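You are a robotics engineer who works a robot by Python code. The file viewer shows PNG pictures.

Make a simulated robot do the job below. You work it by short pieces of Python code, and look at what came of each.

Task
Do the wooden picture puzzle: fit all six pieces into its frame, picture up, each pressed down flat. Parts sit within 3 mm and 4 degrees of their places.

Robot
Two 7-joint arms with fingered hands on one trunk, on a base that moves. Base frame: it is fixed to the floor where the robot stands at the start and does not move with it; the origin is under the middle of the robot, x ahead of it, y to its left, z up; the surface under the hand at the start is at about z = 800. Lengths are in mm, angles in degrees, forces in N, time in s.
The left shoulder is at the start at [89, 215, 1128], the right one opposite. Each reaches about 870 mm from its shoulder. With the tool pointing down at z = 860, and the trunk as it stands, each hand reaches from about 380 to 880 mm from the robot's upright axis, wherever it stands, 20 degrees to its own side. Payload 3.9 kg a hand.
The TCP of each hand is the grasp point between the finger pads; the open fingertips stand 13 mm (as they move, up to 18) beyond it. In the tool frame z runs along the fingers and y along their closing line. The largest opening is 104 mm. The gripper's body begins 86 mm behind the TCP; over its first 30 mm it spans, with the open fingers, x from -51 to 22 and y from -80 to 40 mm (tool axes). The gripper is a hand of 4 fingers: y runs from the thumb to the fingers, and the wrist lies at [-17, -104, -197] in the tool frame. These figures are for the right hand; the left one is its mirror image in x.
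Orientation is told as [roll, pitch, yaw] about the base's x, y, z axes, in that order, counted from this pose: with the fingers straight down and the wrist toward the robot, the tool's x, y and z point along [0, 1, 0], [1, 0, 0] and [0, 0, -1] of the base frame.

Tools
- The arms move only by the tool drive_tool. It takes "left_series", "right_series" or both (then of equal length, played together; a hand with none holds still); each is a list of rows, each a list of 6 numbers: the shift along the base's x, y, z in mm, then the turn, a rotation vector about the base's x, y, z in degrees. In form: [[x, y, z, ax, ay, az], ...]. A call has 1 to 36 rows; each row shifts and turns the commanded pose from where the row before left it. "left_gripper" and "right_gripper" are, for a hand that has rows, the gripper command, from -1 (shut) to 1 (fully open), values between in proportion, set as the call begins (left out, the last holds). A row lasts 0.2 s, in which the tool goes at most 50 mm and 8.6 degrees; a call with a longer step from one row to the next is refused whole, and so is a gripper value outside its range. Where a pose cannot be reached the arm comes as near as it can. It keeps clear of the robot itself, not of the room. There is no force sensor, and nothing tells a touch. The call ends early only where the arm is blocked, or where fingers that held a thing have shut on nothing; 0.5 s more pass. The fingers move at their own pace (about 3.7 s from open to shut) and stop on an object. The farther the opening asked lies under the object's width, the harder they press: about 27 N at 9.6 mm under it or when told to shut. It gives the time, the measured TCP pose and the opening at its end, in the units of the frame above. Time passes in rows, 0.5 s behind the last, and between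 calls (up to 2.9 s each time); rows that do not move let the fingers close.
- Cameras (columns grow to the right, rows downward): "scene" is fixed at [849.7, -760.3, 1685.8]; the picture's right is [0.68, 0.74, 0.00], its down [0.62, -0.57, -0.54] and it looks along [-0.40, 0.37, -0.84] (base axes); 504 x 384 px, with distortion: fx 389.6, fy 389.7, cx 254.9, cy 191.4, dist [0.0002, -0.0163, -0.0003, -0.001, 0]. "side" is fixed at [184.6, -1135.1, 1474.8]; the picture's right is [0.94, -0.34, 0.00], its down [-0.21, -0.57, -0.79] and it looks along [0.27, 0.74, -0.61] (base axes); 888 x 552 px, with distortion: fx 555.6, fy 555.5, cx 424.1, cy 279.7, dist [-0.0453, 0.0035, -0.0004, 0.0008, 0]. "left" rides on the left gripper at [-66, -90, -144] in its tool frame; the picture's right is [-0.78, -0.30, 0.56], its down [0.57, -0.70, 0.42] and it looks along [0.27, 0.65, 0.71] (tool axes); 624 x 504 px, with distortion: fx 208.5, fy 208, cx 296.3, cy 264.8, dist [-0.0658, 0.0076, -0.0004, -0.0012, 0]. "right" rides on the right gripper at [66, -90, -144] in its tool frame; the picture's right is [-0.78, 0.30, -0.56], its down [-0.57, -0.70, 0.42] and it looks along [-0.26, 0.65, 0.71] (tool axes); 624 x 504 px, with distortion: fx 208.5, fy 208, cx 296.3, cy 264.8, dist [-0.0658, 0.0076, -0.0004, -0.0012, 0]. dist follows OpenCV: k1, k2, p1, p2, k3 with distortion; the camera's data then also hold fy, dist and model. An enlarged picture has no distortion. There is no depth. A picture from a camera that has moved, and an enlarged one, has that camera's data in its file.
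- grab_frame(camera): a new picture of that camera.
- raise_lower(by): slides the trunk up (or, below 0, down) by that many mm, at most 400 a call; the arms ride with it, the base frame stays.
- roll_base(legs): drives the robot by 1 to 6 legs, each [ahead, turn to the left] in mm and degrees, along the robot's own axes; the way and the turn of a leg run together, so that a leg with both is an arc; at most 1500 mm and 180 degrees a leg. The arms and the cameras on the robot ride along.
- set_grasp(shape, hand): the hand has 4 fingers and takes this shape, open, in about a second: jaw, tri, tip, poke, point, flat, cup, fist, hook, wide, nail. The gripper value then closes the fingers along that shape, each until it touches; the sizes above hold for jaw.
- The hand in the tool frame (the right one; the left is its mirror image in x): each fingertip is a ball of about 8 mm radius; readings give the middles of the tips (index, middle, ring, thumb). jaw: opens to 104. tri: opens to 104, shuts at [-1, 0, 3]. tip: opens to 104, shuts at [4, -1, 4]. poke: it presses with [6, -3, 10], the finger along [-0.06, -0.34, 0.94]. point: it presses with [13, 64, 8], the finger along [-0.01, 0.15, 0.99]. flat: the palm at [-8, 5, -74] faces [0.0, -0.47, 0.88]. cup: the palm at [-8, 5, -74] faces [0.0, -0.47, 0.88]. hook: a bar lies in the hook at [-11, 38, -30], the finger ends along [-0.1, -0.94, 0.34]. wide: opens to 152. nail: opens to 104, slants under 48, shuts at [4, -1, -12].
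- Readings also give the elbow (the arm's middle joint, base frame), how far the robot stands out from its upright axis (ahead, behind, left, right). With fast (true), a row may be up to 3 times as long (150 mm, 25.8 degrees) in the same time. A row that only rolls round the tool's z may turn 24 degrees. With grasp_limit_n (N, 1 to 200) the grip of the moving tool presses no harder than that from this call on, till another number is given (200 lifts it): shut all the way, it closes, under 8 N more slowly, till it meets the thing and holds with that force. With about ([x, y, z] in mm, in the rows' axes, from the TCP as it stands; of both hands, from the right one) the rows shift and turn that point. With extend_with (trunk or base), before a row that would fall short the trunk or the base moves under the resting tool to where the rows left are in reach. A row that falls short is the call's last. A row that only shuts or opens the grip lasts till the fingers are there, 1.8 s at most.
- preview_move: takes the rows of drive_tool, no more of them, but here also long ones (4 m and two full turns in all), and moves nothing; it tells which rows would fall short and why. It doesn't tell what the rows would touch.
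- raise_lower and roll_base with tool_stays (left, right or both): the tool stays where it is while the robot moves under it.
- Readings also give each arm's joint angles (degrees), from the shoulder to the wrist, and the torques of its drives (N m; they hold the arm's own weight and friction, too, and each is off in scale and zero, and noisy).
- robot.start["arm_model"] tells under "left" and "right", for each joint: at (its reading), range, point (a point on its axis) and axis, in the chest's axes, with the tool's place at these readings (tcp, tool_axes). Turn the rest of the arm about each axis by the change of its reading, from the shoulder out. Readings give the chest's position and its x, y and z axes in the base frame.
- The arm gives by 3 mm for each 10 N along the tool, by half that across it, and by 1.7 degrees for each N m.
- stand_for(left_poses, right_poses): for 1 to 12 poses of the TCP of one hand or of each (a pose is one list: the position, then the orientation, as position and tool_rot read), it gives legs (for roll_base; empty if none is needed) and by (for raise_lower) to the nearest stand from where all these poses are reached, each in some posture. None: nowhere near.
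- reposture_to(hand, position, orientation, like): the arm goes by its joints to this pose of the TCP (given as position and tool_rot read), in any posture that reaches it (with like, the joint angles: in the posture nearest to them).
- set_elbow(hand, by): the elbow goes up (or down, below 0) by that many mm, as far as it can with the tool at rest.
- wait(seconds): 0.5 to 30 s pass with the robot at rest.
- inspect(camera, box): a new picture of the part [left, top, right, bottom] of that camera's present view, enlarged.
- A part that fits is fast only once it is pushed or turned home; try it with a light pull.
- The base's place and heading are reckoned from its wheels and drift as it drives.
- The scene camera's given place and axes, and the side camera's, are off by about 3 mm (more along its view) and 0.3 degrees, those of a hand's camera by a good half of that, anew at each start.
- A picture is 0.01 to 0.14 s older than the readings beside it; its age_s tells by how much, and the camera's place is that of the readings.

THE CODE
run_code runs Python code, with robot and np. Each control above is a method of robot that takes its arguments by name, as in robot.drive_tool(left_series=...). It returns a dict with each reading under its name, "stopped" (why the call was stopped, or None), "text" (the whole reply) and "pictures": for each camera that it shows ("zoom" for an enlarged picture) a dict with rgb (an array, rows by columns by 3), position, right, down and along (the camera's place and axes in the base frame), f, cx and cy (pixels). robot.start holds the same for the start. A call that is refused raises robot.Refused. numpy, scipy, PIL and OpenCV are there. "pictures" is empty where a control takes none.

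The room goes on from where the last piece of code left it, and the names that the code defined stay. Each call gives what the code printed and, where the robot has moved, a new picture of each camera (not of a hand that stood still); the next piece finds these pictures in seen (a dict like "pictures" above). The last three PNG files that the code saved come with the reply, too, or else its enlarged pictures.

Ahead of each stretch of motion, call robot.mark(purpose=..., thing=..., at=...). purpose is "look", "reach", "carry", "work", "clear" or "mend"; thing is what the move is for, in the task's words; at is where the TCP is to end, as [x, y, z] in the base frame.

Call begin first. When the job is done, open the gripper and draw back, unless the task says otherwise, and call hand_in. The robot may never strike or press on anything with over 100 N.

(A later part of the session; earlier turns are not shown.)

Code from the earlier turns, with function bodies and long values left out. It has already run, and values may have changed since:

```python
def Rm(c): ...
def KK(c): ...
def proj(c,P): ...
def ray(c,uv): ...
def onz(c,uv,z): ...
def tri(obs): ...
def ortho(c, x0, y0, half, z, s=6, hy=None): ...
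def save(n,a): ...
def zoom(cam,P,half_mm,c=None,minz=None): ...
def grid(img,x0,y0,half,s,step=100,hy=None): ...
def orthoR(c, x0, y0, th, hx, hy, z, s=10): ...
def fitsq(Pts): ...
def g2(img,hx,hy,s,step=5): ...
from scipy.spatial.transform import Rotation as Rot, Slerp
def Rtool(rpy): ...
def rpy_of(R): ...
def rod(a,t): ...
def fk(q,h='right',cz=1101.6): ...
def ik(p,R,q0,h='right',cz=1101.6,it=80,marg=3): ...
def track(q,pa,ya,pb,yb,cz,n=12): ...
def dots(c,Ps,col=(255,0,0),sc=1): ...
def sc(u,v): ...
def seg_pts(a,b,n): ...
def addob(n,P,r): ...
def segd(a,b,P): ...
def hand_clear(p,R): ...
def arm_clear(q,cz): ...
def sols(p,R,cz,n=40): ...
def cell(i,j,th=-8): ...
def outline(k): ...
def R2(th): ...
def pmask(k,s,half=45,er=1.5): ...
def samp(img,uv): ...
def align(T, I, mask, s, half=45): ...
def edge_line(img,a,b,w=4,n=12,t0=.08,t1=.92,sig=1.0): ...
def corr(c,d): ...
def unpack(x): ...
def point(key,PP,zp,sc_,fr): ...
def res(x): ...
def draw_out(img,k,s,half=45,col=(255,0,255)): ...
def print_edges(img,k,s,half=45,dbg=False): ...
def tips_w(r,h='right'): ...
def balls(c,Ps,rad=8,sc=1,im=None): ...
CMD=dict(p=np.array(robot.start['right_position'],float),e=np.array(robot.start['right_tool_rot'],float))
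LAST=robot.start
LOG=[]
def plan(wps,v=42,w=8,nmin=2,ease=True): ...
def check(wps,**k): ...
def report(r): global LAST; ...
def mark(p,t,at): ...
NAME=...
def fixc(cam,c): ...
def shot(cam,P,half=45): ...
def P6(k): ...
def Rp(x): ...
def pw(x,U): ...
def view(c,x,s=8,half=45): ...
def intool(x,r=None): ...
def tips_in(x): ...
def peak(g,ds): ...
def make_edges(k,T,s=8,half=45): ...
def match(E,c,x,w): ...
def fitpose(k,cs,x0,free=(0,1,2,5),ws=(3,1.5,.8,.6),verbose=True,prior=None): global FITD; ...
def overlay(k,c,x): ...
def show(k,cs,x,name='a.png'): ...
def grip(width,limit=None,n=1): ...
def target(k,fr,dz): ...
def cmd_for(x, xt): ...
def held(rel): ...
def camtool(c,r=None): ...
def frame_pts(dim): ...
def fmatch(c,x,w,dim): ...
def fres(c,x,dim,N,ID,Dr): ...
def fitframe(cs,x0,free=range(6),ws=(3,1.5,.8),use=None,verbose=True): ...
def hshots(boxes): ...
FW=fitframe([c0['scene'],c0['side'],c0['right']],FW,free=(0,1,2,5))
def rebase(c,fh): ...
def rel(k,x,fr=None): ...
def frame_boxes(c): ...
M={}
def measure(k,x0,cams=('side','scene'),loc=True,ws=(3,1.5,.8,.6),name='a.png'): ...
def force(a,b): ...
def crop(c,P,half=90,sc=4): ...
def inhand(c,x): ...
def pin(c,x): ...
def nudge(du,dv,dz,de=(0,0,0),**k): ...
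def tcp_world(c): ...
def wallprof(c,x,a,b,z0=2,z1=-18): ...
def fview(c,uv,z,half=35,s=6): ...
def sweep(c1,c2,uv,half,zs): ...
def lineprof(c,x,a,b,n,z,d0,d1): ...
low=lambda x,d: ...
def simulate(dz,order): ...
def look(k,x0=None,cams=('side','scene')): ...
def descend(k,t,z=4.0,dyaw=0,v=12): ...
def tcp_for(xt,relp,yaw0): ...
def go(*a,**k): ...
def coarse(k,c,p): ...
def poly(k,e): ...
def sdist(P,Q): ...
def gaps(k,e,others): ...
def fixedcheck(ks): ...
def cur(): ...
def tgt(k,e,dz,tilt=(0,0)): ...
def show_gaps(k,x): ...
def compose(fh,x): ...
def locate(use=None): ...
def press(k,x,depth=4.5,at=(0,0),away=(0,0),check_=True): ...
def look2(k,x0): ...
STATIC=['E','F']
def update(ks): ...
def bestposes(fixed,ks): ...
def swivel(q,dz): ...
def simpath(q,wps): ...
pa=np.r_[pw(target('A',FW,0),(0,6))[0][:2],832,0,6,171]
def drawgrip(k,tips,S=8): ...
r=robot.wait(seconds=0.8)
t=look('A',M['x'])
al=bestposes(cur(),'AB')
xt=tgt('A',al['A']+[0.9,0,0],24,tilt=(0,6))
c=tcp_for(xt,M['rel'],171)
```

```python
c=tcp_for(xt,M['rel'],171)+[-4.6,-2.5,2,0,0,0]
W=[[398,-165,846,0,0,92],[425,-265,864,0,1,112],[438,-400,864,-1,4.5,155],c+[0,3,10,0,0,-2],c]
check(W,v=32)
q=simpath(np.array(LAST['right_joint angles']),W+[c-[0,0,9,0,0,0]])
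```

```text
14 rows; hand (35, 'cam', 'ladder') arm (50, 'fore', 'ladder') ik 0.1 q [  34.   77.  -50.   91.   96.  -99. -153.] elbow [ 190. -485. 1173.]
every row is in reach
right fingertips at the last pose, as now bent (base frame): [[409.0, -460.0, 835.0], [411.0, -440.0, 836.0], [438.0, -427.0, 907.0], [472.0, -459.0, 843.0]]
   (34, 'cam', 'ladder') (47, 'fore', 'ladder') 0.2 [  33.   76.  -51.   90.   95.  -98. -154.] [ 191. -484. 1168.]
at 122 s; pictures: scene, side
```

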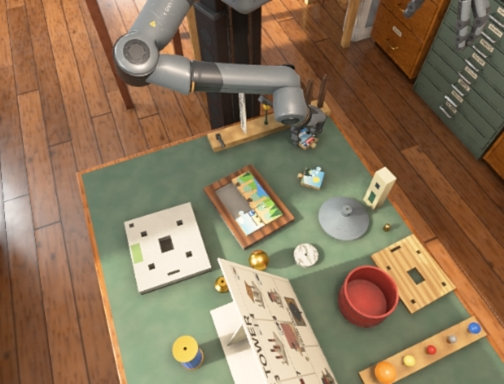

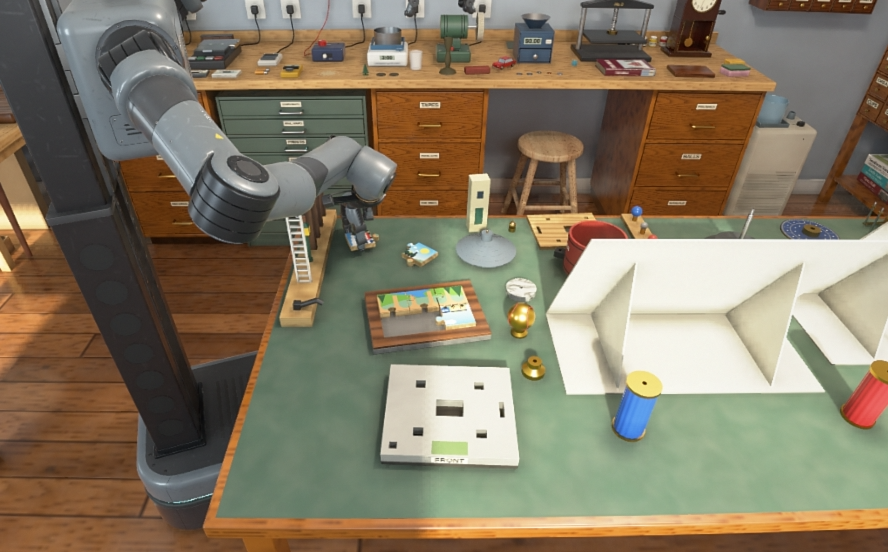

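```python
print([j['range'] for j in robot.start['arm_model']['right']['joints']] if 'joints' in robot.start['arm_model']['right'] else robot.start['arm_model']['right'].keys())
mark('carry',NAME['A'],c-[0,0,9,0,0,0])
r=go(W,v=30,w=7)
M['fh']=FW+[-4.5,-3,2,0,0,0]
x0=np.r_[CMD['p']+Rtool(CMD['e'])@M['rel'][0],Rot.from_matrix(Rtool(CMD['e'])@M['rel'][1]).as_euler('xyz',degrees=True)]
t=look('A',x0)
```

```text
dict_keys(['at', 'range', 'point', 'axis', 'slides', 'tcp', 'tool_axes'])
t 126.2 stopped None cmd [ 437.13 -454.46  842.5 ] [ -1.74   6.5  172.51] | read [436.3, -454.1, 841.2] [-1.8, 6.6, 172.7] w 45.5
 tips [[8.5, 28.1, 4.0], [-11.3, 27.8, 2.5], [-30.4, -5.4, -64.4], [-0.4, -34.6, 2.9]] 
 q [33.0, 76.3, -49.4, 91.8, 95.4, -99.2, -153.4] elbow [187.4, -486.0, 1171.3] chest [-0.0, -0.3, 1221.5] (131, 'fore', 'sign') 
 tq [12.05, 12.11, 7.88, 0.63, -0.54, -0.56, 0.09]
{"right joints allow a turn about the tool's z of": [150.0, -30.0]}
A ['right'] [ 439.5  -448.4   838.77   -0.14    6.02  171.03] med [0.016] n [210]
 piece in tool [-5.91 -1.46  3.37  1.9  -0.52 -1.74]
 tips in piece [[29.1, 15.3, -1.4], [29.4, -4.5, 0.7], [-33.3, 4.5, 0.6]] tcp [1.31 6.06 3.15]
at 126 s; pictures: scene, right, side
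```

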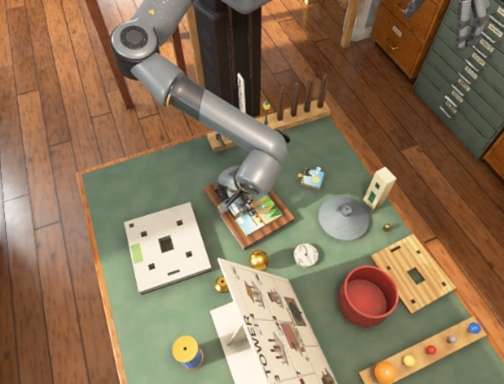

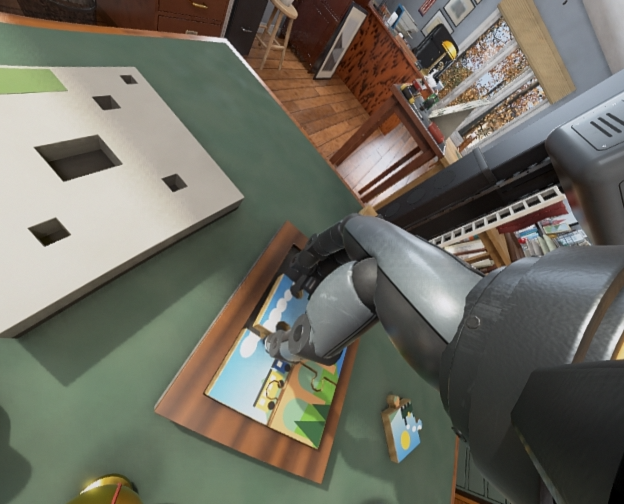

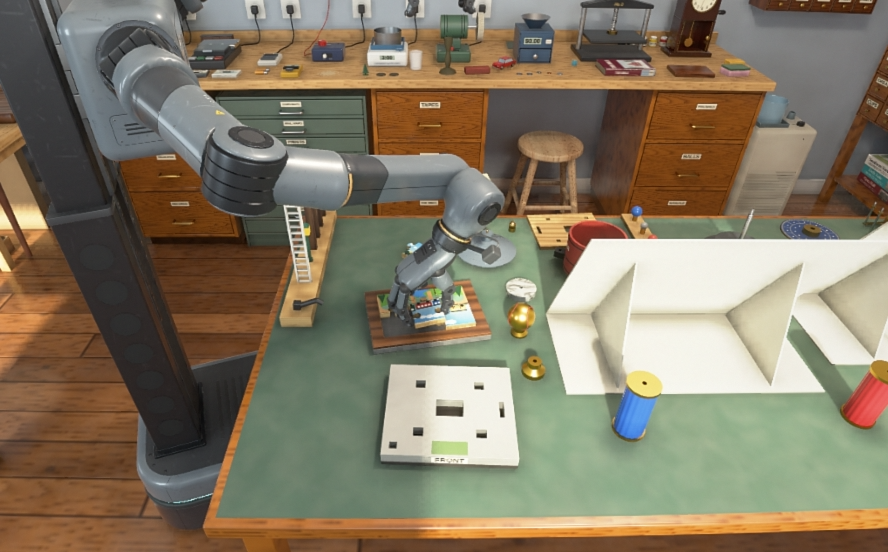

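View /workdir/runs/start0/a.png

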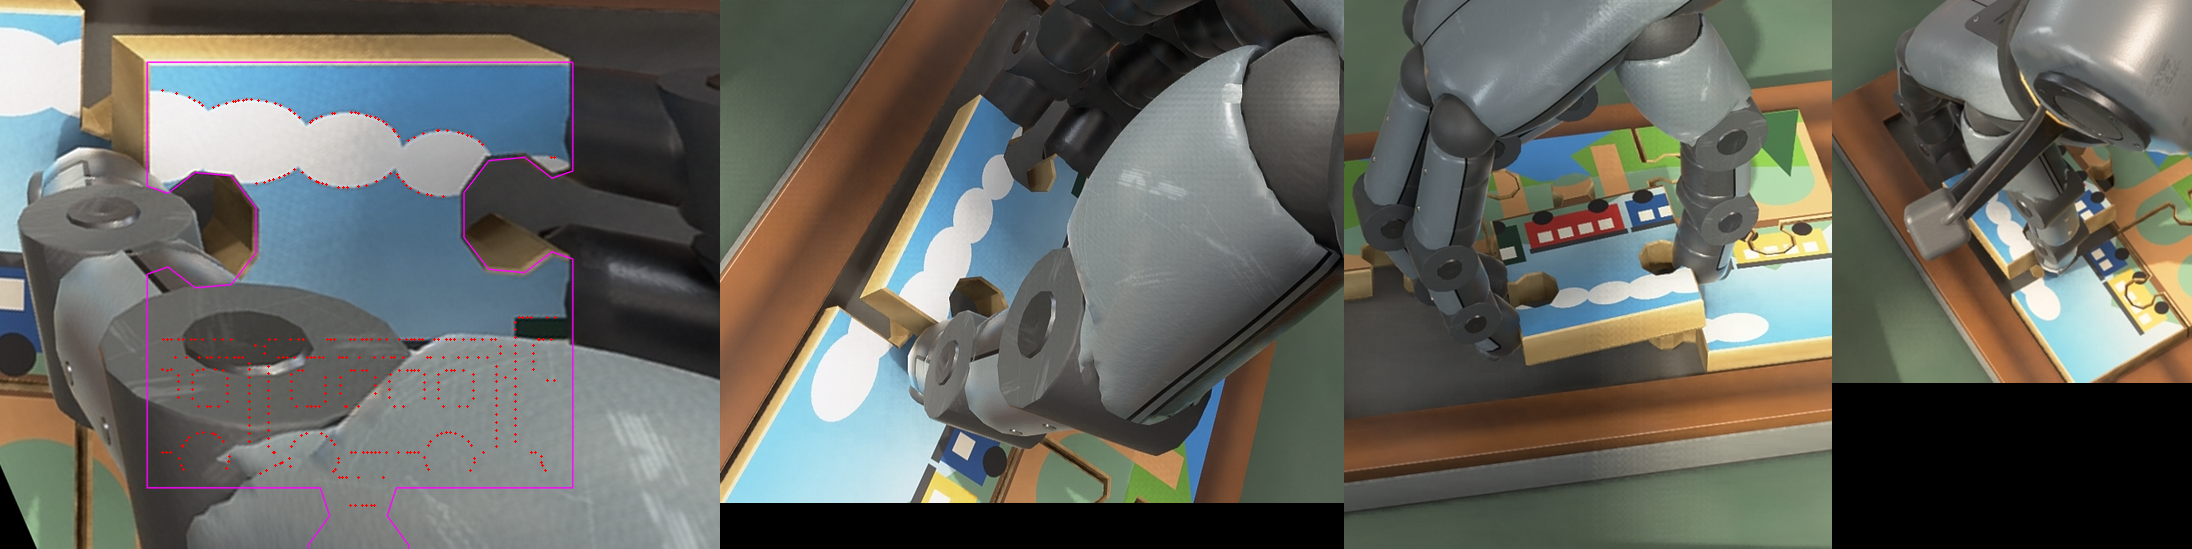

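```python
STATIC[:]=['F','C']
locate()
def toworld(x):
    fh=M['fh']; R=Rp(FW)@Rp(fh).T
    return np.r_[FW[:3]+R@(x[:3]-fh[:3]),Rot.from_matrix(R@Rp(x)).as_euler('xyz',degrees=True)]
x=measure('A',toworld(M['x']),loc=False)
show_gaps('A',x); print(cur())
```

```text
frame ['right', 'right'] [ 446.   -422.94  814.65    0.12    0.06  170.39] 0:0.05(3) 1:0.24(20) 2:-0.07(44) 4:-0.03(6) 5:-0.08(25) 6:0.22(40) 7:0.00(33)
   with ['F', 'C'] [-0.01 -0.03  0.17  0.13  0.16 -0.07] 0.052
A ['right'] [ 443.65 -445.65  837.41   -0.45    5.83  170.96] med [0.018] n [209]
   hand only [ 2.04 -0.76 23.84 -0.45  5.83  0.68]
A ['right', 'side', 'scene'] [ 444.09 -446.33  838.75   -0.3     6.48  170.93] med [0.067, 0.03, 0.054] n [198, 833, 305]
   joint     [ 1.5  -0.17 25.18 -0.3   6.48  0.65]
   gaps {'fr': 0.82, 'F': -0.08, 'D': -0.22}
{'F': array([-0.08, -0.37, -0.18]), 'E': array([ 0.9 , -0.26,  0.16]), 'C': array([ 0.08, -0.38,  0.29]), 'D': array([ 0.94, -0.17,  0.44])}
at 126 s; pictures: a.png
```

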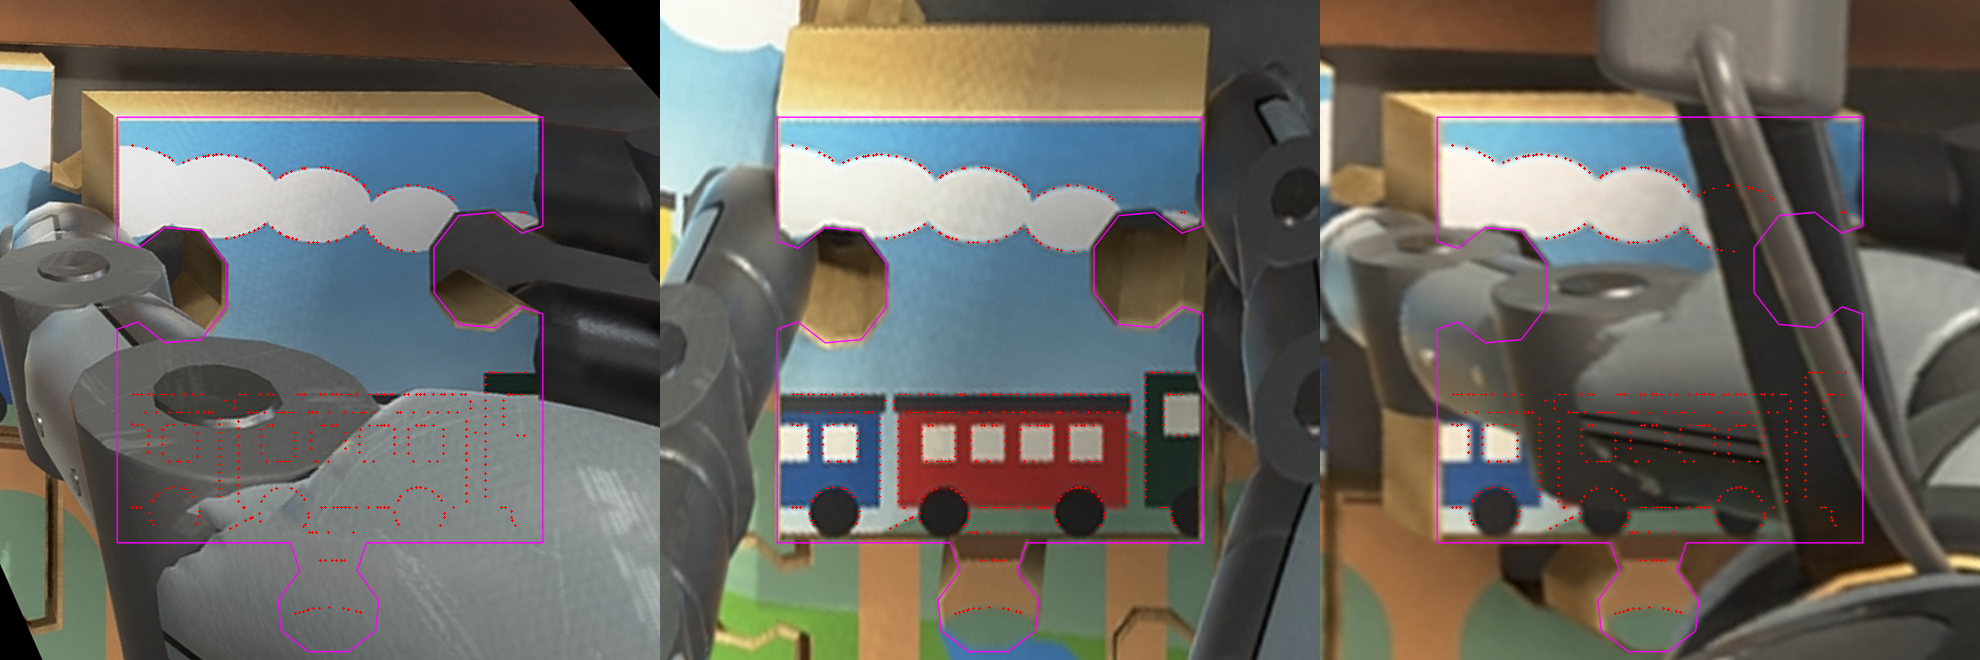

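```python
def under(k,x,d=10.75):
    xu=x.copy(); xu[:3]=x[:3]-Rp(x)[:,2]*d; return xu
def pairs(k,x):
    cs=M['cs']
    for idx in [(0,1),(1,2),(0,2)]:
        y=fitpose(k,[cs[i] for i in idx],x,free=range(6),ws=(1.2,.6),verbose=False); print('  ',idx,rel(k,y),'under',rel(k,under(k,y))[:3])
pairs('A',x); show_gaps('A',under('A',x))
update('FD'); print(cur())
```

```text
(0, 1) [ 1.45 -0.27 25.08 -0.31  6.45  0.66] under [ 0.24 -0.35 14.4 ]
   (1, 2) [ 1.51 -0.11 25.23 -0.3   6.48  0.65] under [ 0.3  -0.18 14.55]
   (0, 2) [ 1.28  0.   25.71 -0.31  6.65  0.7 ] under [ 0.04 -0.07 15.03]
   gaps {'fr': 0.89, 'F': 0.69, 'D': 0.64}
   F [-0.08 -0.37  7.49  0.    0.   -0.19] 950
   D [ 0.94 -0.15  7.54  0.    0.    0.47] 598
{'F': array([-0.08, -0.37, -0.19]), 'E': array([ 0.9 , -0.26,  0.16]), 'C': array([ 0.08, -0.38,  0.29]), 'D': array([ 0.94, -0.15,  0.47])}
at 126 s; pictures: 815_zoom.png, 816_zoom.png, 817_zoom.png
```

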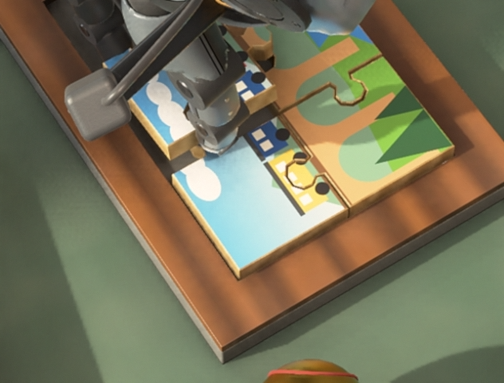

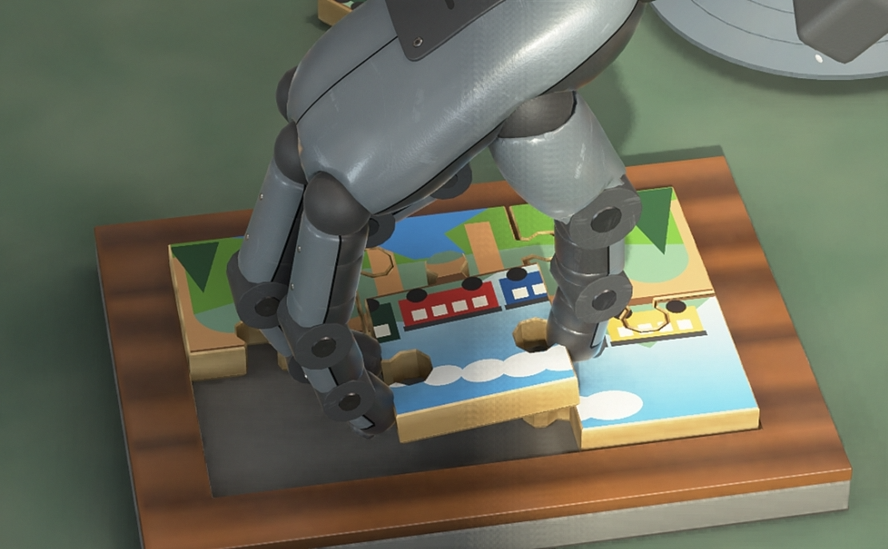

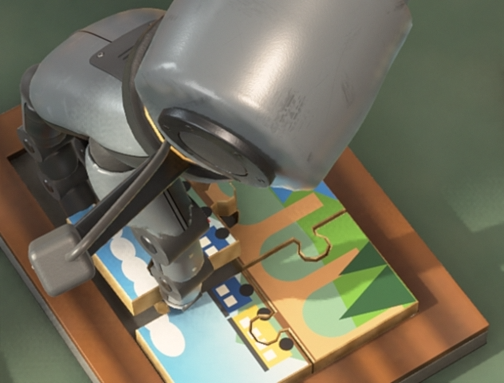

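```python
r=nudge(0.1,0,-5.5,v=4)
x=measure('A',x+[0,0,-5,0,0,0]); show_gaps('A',under('A',x)); print(rel('A',under('A',x)))
```

```text
t 127.1 stopped None cmd [ 437.04 -454.44  837.  ] [ -1.74   6.5  172.51] | read [436.2, -454.0, 836.4] [-1.8, 6.6, 172.6] w 45.5
 tips [[8.5, 28.1, 4.0], [-11.3, 27.8, 2.5], [-30.4, -5.4, -64.4], [-0.4, -34.6, 2.9]] 
 q [32.8, 75.8, -49.7, 91.3, 94.9, -98.8, -153.5] elbow [185.8, -485.4, 1166.7] chest [-0.1, -0.2, 1221.4] (130, 'fore', 'sign') 
 tq [13.14, 11.4, 8.18, 0.05, -0.52, -0.61, 0.03]
{"right joints allow a turn about the tool's z of": [150.0, -30.0]}
frame ['right', 'right'] [ 447.23 -422.78  815.46    0.06    0.07  170.24] 0:0.03(2) 1:0.27(13) 2:-0.09(43) 4:-0.04(5) 5:-0.04(24) 6:0.20(38) 7:0.00(33)
   with ['F', 'C'] [ 0.03 -0.02  0.14  0.12  0.11 -0.05] 0.046
A ['right'] [ 443.23 -445.65  832.13   -0.38    5.97  170.91] med [0.018] n [209]
   hand only [ 2.46 -0.68 18.56 -0.38  5.97  0.63]
A ['right', 'side', 'scene'] [ 443.73 -446.36  833.44   -0.25    6.54  170.87] med [0.088, 0.033, 0.056] n [207, 833, 308]
   joint     [ 1.84 -0.07 19.87 -0.25  6.54  0.59]
   gaps {'fr': 0.81, 'F': 0.39, 'D': 0.67}
[ 0.62 -0.13  9.19 -0.25  6.54  0.59]
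at 127 s; pictures: scene, right, side, a.png
```

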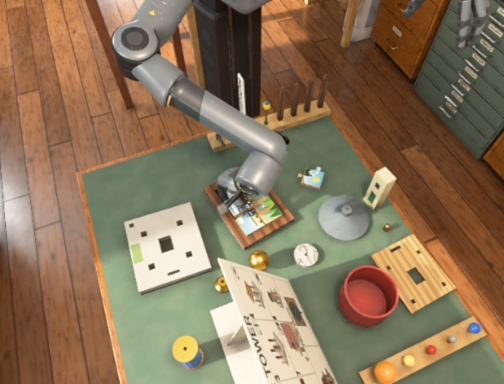

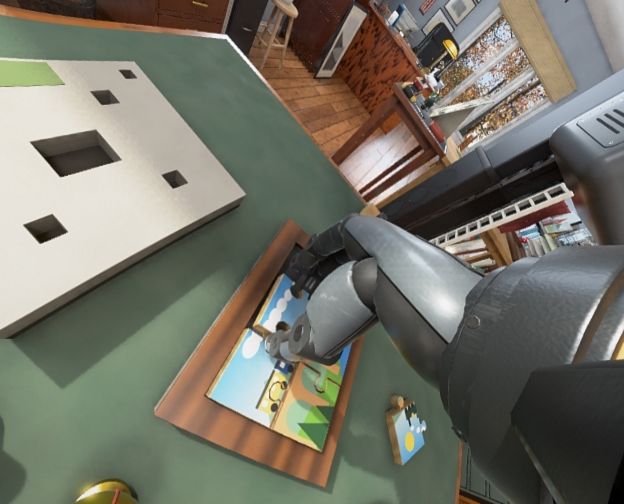

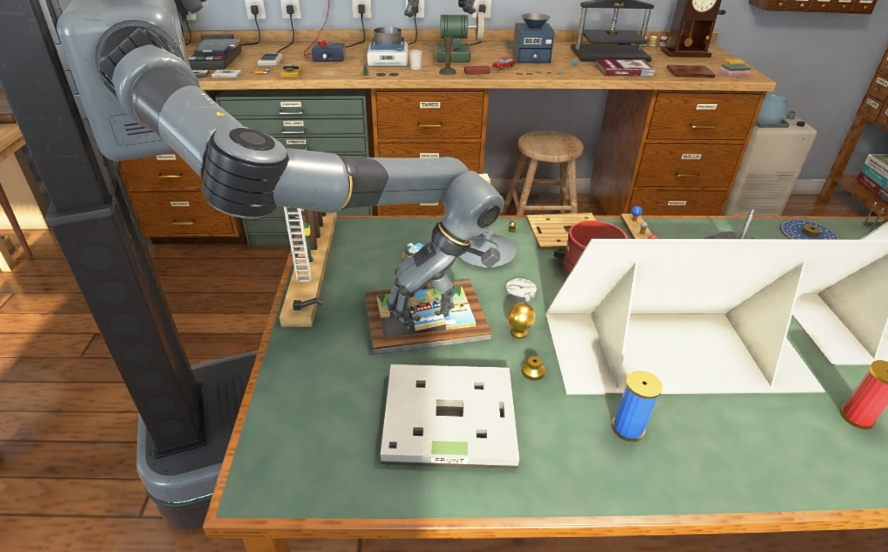

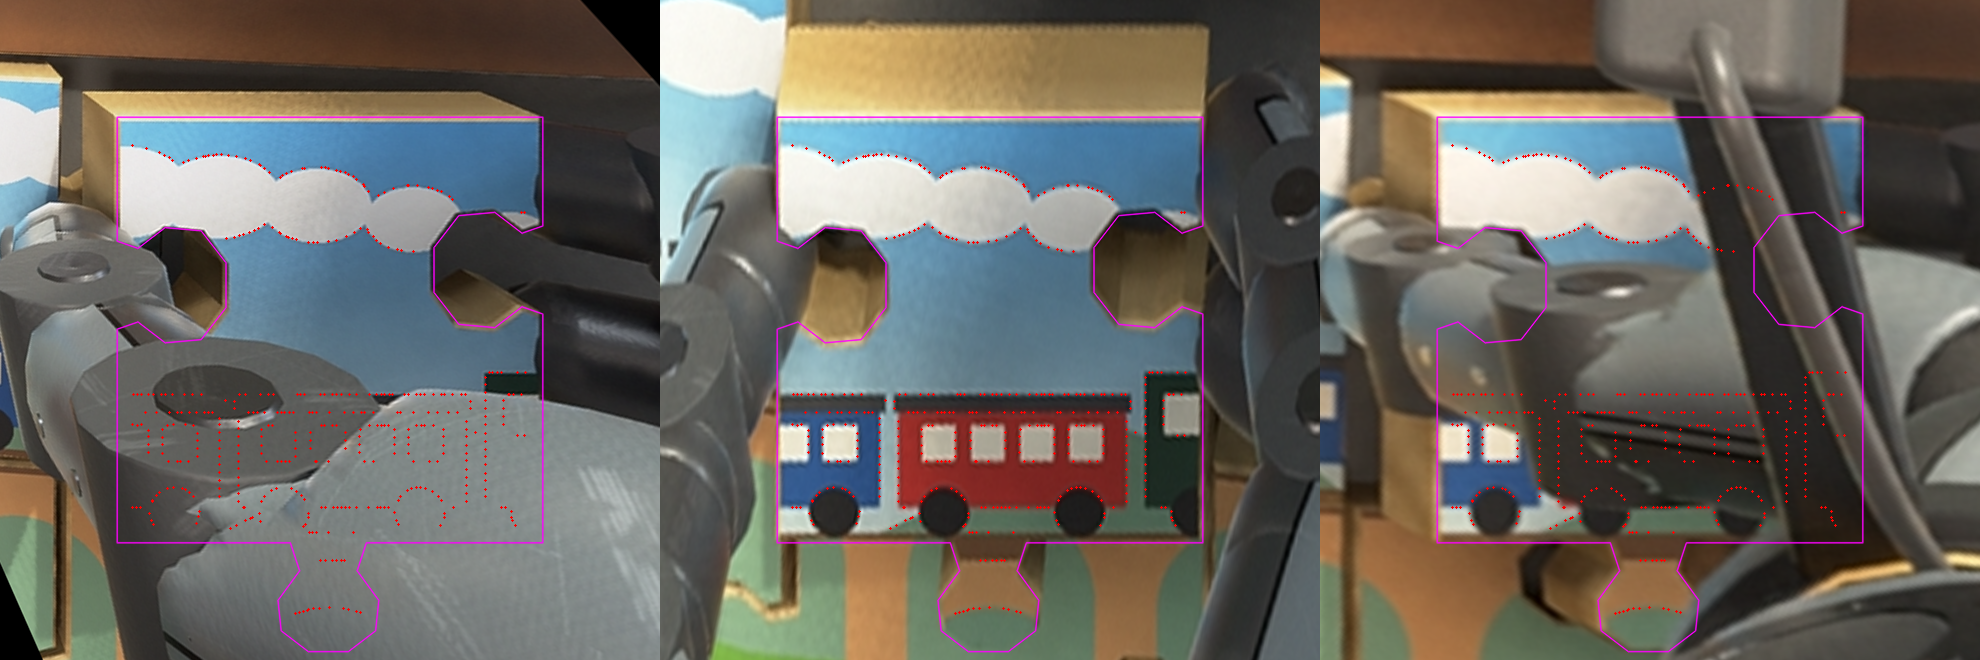

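```python
ref=LAST
r=nudge(-0.2,-0.1,-4.2,v=3); print(force(ref,LAST))
x=measure('A',x+[0,0,-4.2,0,0,0]); show_gaps('A',under('A',x)); print(rel('A',under('A',x)))
update('FD')
Pth=pw(x,[-32,5,-10])[0]
save('b.png',np.hstack([shot('side',Pth,28)['rgb'][:503],shot('right',compose(M['fh'],np.r_[Pth,0,0,0])[:3],28)['rgb'][:503]]))
```

```text
t 128.4 stopped None cmd [ 437.25 -454.37  832.8 ] [ -1.74   6.5  172.51] | read [437.9, -454.6, 831.8] [-1.8, 6.6, 172.6] w 45.2
 tips [[8.5, 28.1, 4.0], [-11.3, 27.8, 2.5], [-30.4, -5.4, -64.4], [-0.4, -34.6, 2.9]] 
 q [32.8, 75.1, -49.9, 90.5, 94.5, -98.7, -153.7] elbow [191.8, -483.8, 1165.0] chest [-0.0, -0.2, 1221.5] (128, 'fore', 'sign') 
 tq [12.5, 11.81, 8.34, 0.11, -0.59, -0.47, 0.01]
{"right joints allow a turn about the tool's z of": [150.0, -30.0]}
[ 0.25  0.28  0.41 -0.02  0.18 -0.  ]
frame ['right', 'right'] [ 446.56 -424.6   815.15    0.12   -0.01  170.39] 0:0.04(2) 1:0.16(22) 2:-0.05(43) 4:-0.04(4) 5:-0.15(24) 6:0.22(36) 7:0.00(33)
   with ['F', 'C'] [-0.08 -0.02  0.14  0.1   0.17 -0.1 ] 0.043
A ['right'] [ 444.71 -445.56  828.14   -0.4     6.    170.92] med [0.017] n [208]
   hand only [ 1.01 -1.02 14.57 -0.4   6.    0.64]
A ['right', 'side', 'scene'] [ 445.09 -446.21  829.37   -0.34    6.53  170.89] med [0.094, 0.031, 0.053] n [190, 833, 301]
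   joint     [ 0.53 -0.44 15.8  -0.34  6.53  0.61]
   gaps {'fr': 1.19, 'F': -0.18, 'D': -0.28}
[-0.69 -0.52  5.12 -0.34  6.53  0.61]
   F [-0.08 -0.37  7.49  0.    0.   -0.16] 899
   D [ 0.71 -0.18  7.54  0.    0.    0.76] 633
at 128 s; pictures: scene, right, side, a.png, b.png
```

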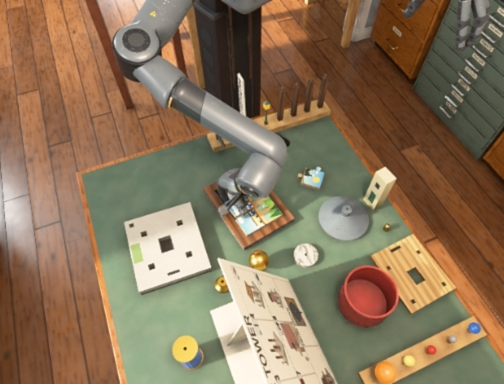

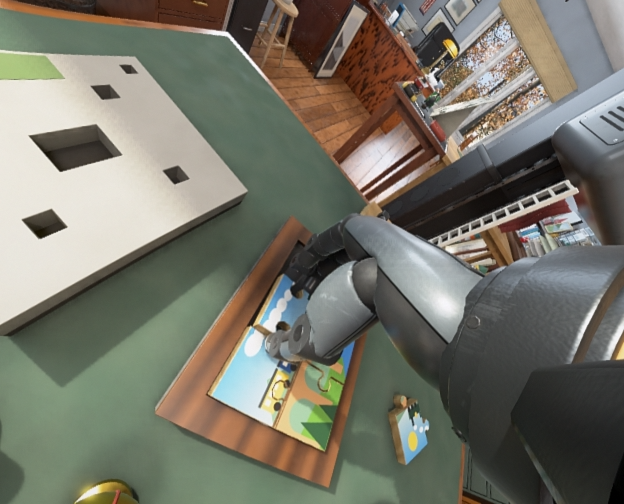

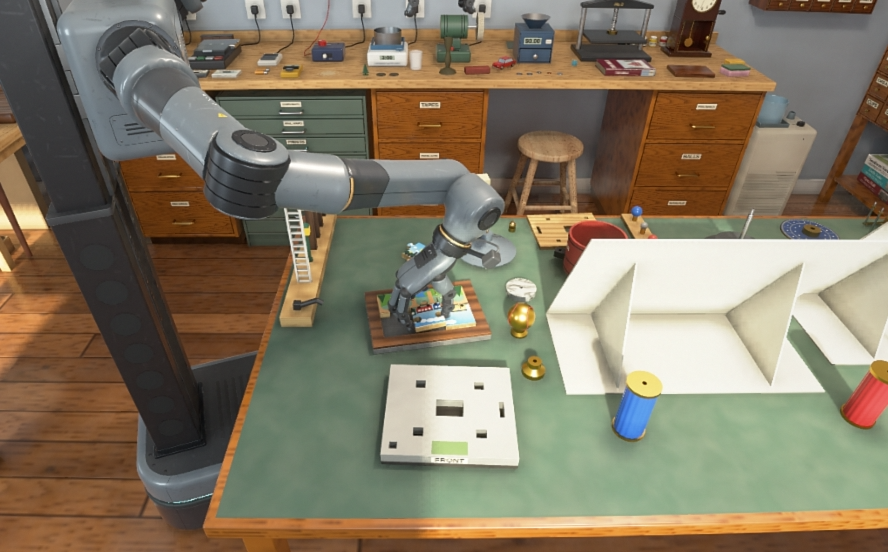

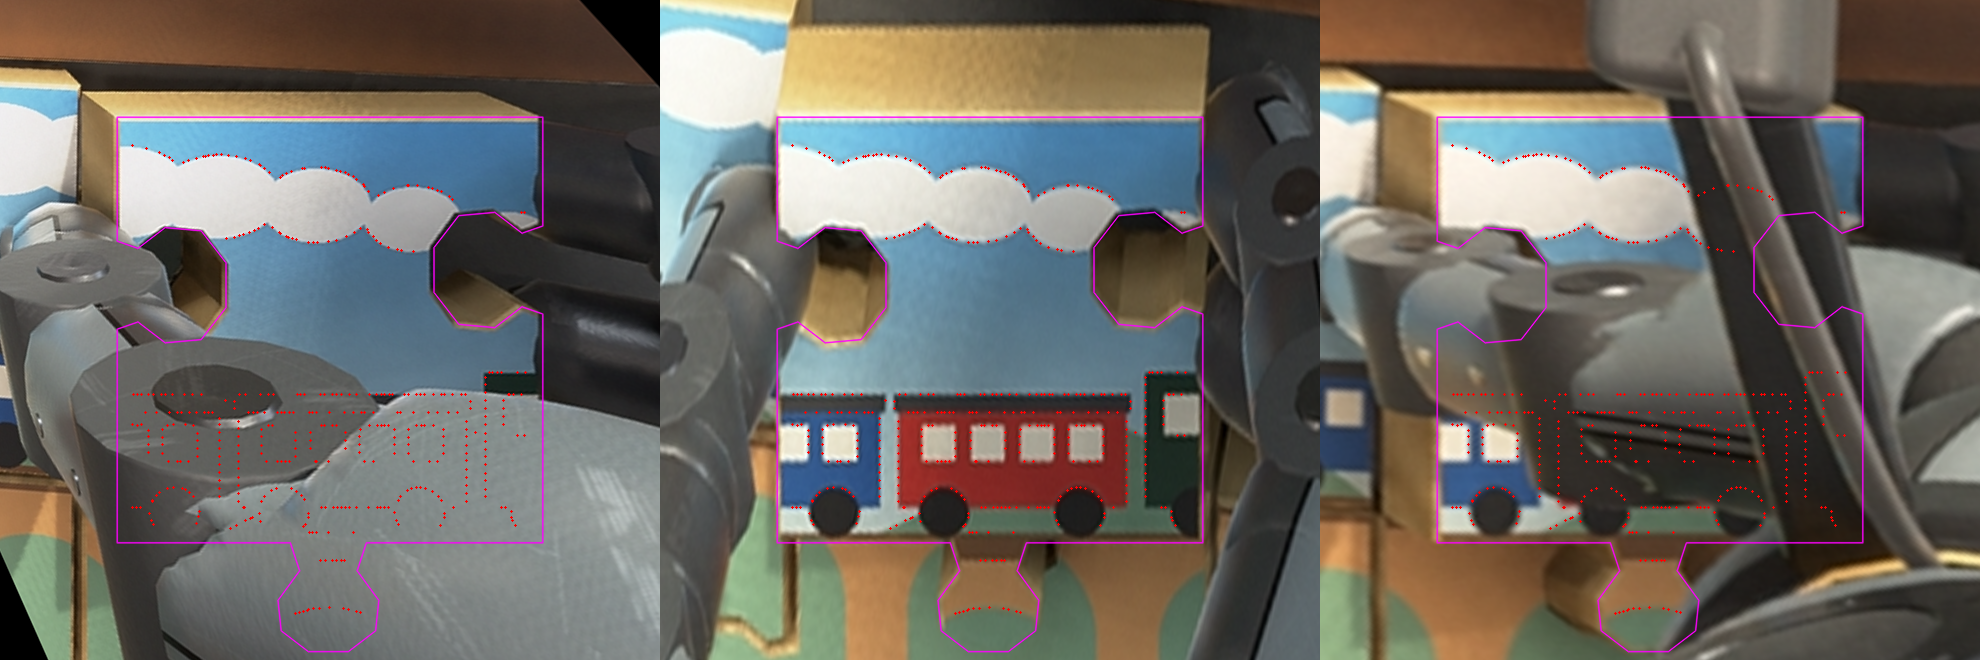

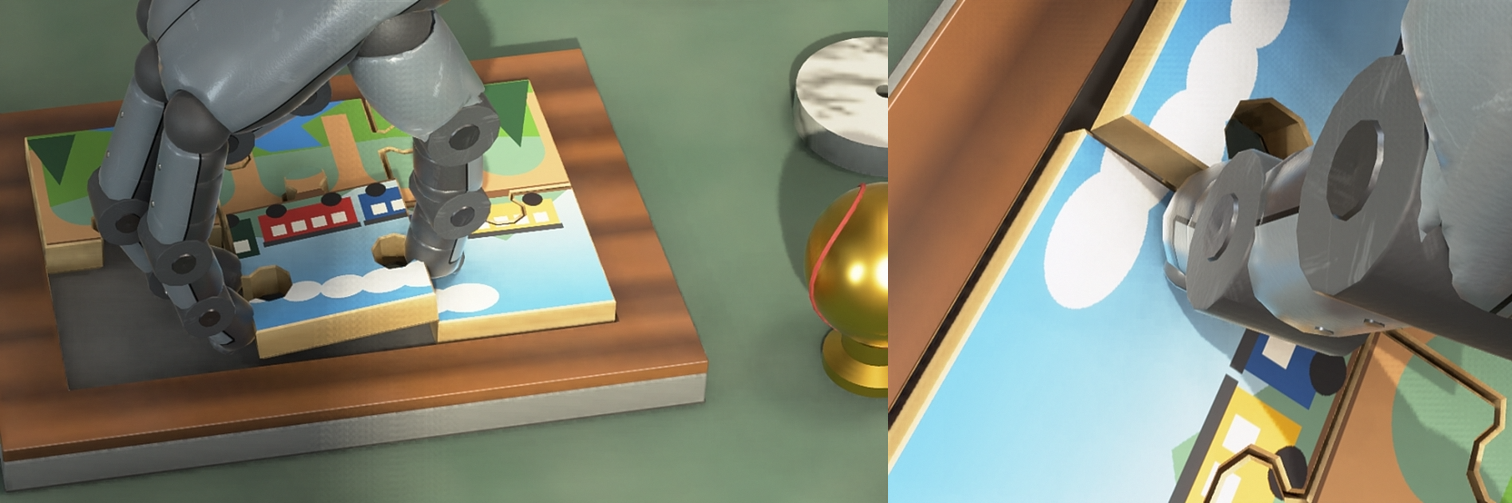

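```python
r=nudge(0.8,0.1,-0.6,v=3); print(force(ref,LAST))
x=measure('A',x+[-.8,0,-.6,0,0,0]); update('FD'); show_gaps('A',under('A',x)); print(rel('A',under('A',x)))
Pth=pw(x,[-32,5,-10])[0]
save('b.png',np.hstack([shot('side',Pth,28)['rgb'][:503],shot('right',compose(M['fh'],np.r_[Pth,0,0,0])[:3],28)['rgb'][:503]]))
```

```text
t 129.0 stopped None cmd [ 436.44 -454.34  832.2 ] [ -1.74   6.5  172.51] | read [436.5, -454.2, 833.0] [-1.9, 6.7, 172.6] w 45.2
 tips [[8.5, 28.1, 4.0], [-11.3, 27.8, 2.5], [-30.4, -5.4, -64.4], [-0.4, -34.6, 2.9]] 
 q [32.6, 75.3, -49.9, 90.8, 94.5, -98.5, -153.7] elbow [190.7, -484.0, 1164.9] chest [-0.0, -0.2, 1221.5] (128, 'fore', 'sign') 
 tq [12.2, 12.04, 8.13, 0.51, -0.48, -0.49, 0.06]
{"right joints allow a turn about the tool's z of": [150.0, -30.0]}
[ 1.22 -0.48  0.28  0.09  0.32  0.01]
frame ['right', 'right'] [ 446.2  -423.02  815.04    0.07    0.11  170.29] 0:0.02(2) 1:0.28(12) 2:-0.08(42) 4:-0.04(5) 5:-0.04(24) 6:0.24(38) 7:0.00(34)
   with ['F', 'C'] [ 0.04 -0.04  0.16  0.11  0.1  -0.04] 0.044
A ['right'] [ 443.54 -446.14  827.85   -0.38    6.04  170.9 ] med [0.018] n [208]
   hand only [ 2.07 -0.25 14.28 -0.38  6.04  0.62]
A ['right', 'side', 'scene'] [ 443.95 -446.85  829.2    -0.21    6.62  170.86] med [0.092, 0.029, 0.056] n [186, 833, 307]
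   joint     [ 1.54  0.37 15.63 -0.21  6.62  0.58]
   F [-0.1  -0.35  7.49  0.    0.   -0.12] 900
   D [ 0.75 -0.16  7.54  0.    0.    0.72] 646
   gaps {'fr': 0.36, 'F': 0.24, 'D': 0.45}
[ 0.3   0.32  4.95 -0.21  6.62  0.58]
at 129 s; pictures: scene, side, a.png, b.png
```

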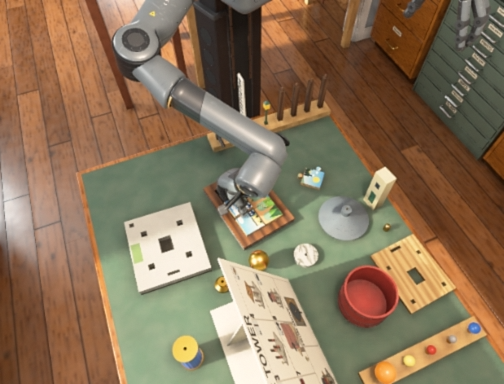

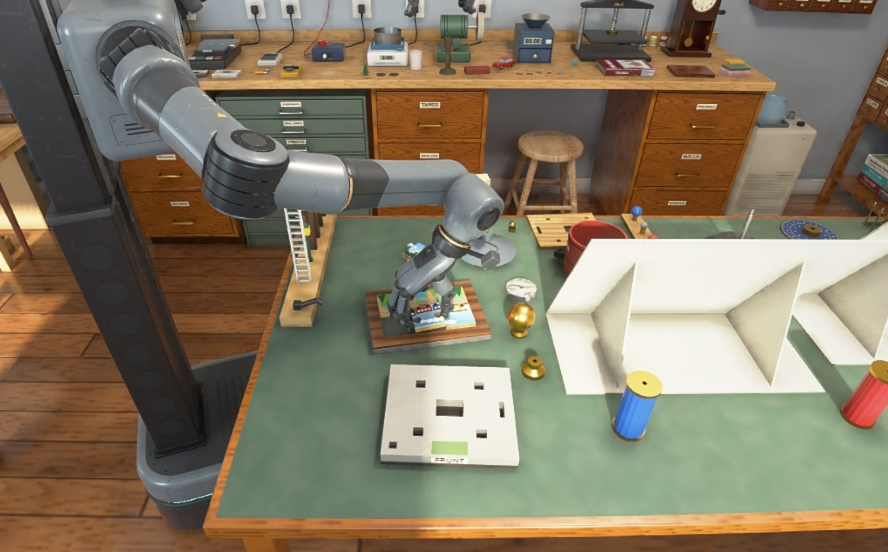

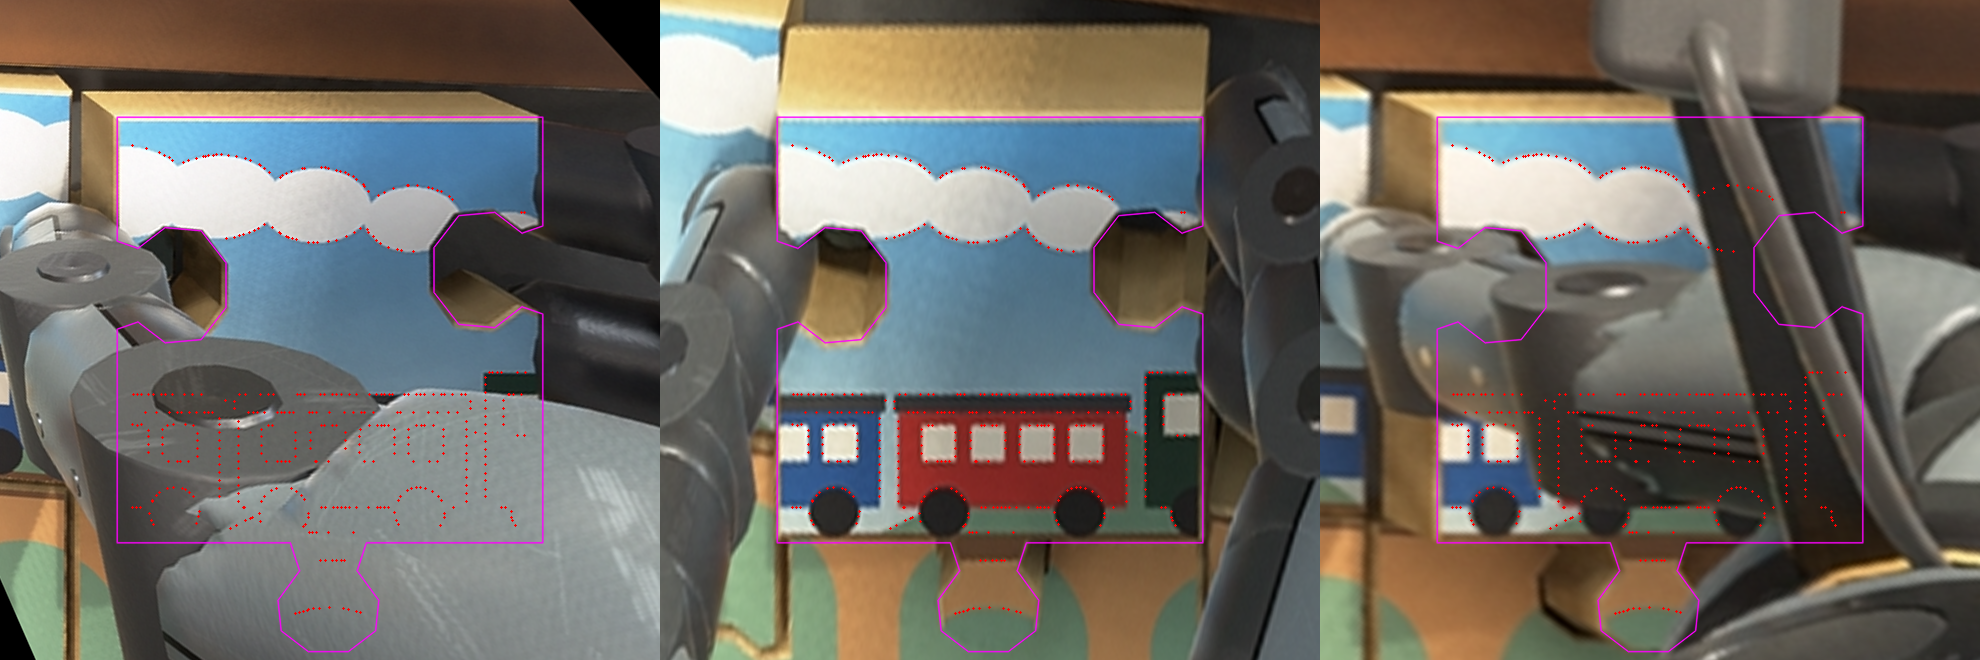

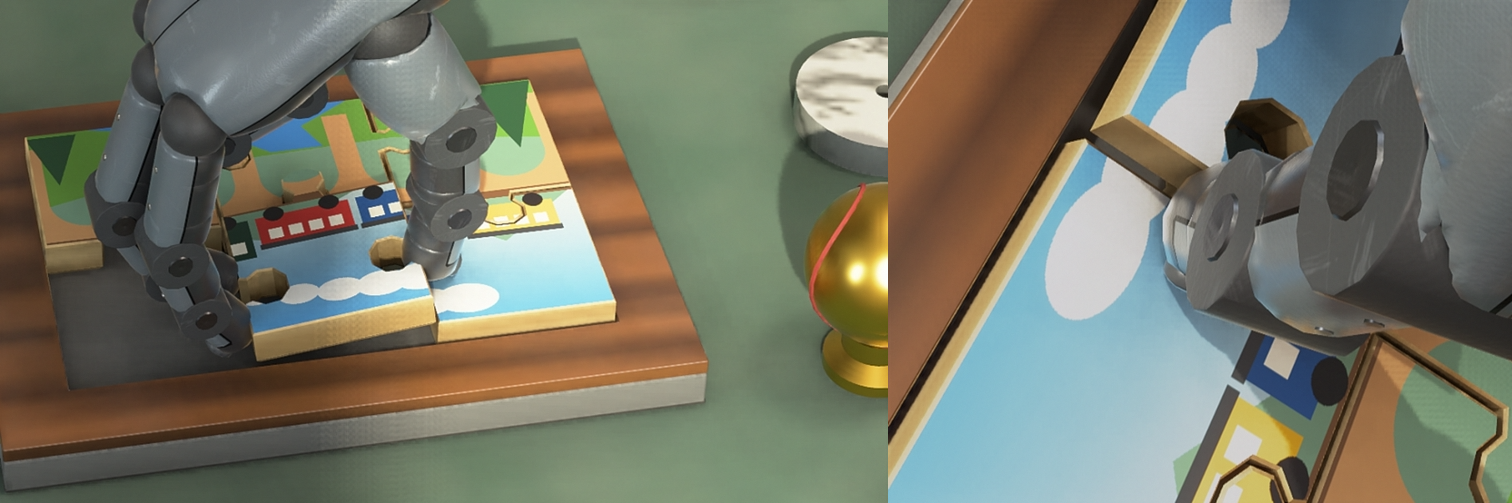

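```python
r=nudge(0.15,-0.4,-0.5,v=3); print(force(ref,LAST))
x=measure('A',x+[0,.3,-.3,0,0,0]); update('FD'); show_gaps('A',under('A',x)); print(rel('A',under('A',x)))
```

```text
t 129.5 stopped None cmd [ 436.36 -453.92  831.7 ] [ -1.74   6.5  172.51] | read [436.4, -454.2, 833.0] [-1.9, 6.6, 172.6] w 45.2
 tips [[8.5, 28.1, 4.0], [-11.3, 27.8, 2.5], [-30.4, -5.4, -64.4], [-0.4, -34.6, 2.9]] 
 q [32.6, 75.3, -49.8, 90.8, 94.5, -98.5, -153.7] elbow [190.7, -484.0, 1164.9] chest [-0.1, -0.2, 1221.5] (128, 'fore', 'sign') 
 tq [12.06, 11.6, 7.62, 0.37, -0.48, -0.45, 0.05]
{"right joints allow a turn about the tool's z of": [150.0, -30.0]}
[ 0.99 -0.35  1.6   0.1   0.23 -0.01]
frame ['right', 'right'] [ 446.24 -423.13  814.98    0.07    0.11  170.29] 0:0.03(2) 1:0.29(12) 2:-0.08(42) 4:-0.06(5) 5:-0.04(24) 6:0.27(38) 7:-0.00(34)
   with ['F', 'C'] [ 0.04 -0.03  0.17  0.12  0.11 -0.05] 0.047
A ['right'] [ 443.4  -446.09  827.81   -0.43    6.03  170.9 ] med [0.018] n [210]
   hand only [ 2.22 -0.28 14.24 -0.43  6.03  0.62]
A ['right', 'side', 'scene'] [ 443.83 -446.82  829.19   -0.24    6.58  170.89] med [0.099, 0.032, 0.048] n [182, 833, 308]
   joint     [ 1.67  0.37 15.62 -0.24  6.58  0.6 ]
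   F [-0.1  -0.35  7.49  0.    0.   -0.12] 903
   D [ 0.8  -0.11  7.54  0.    0.    0.59] 648
   gaps {'fr': 0.36, 'F': 0.18, 'D': 0.45}
[ 0.44  0.31  4.94 -0.24  6.58  0.6 ]
at 130 s; pictures: scene, side, a.png
```

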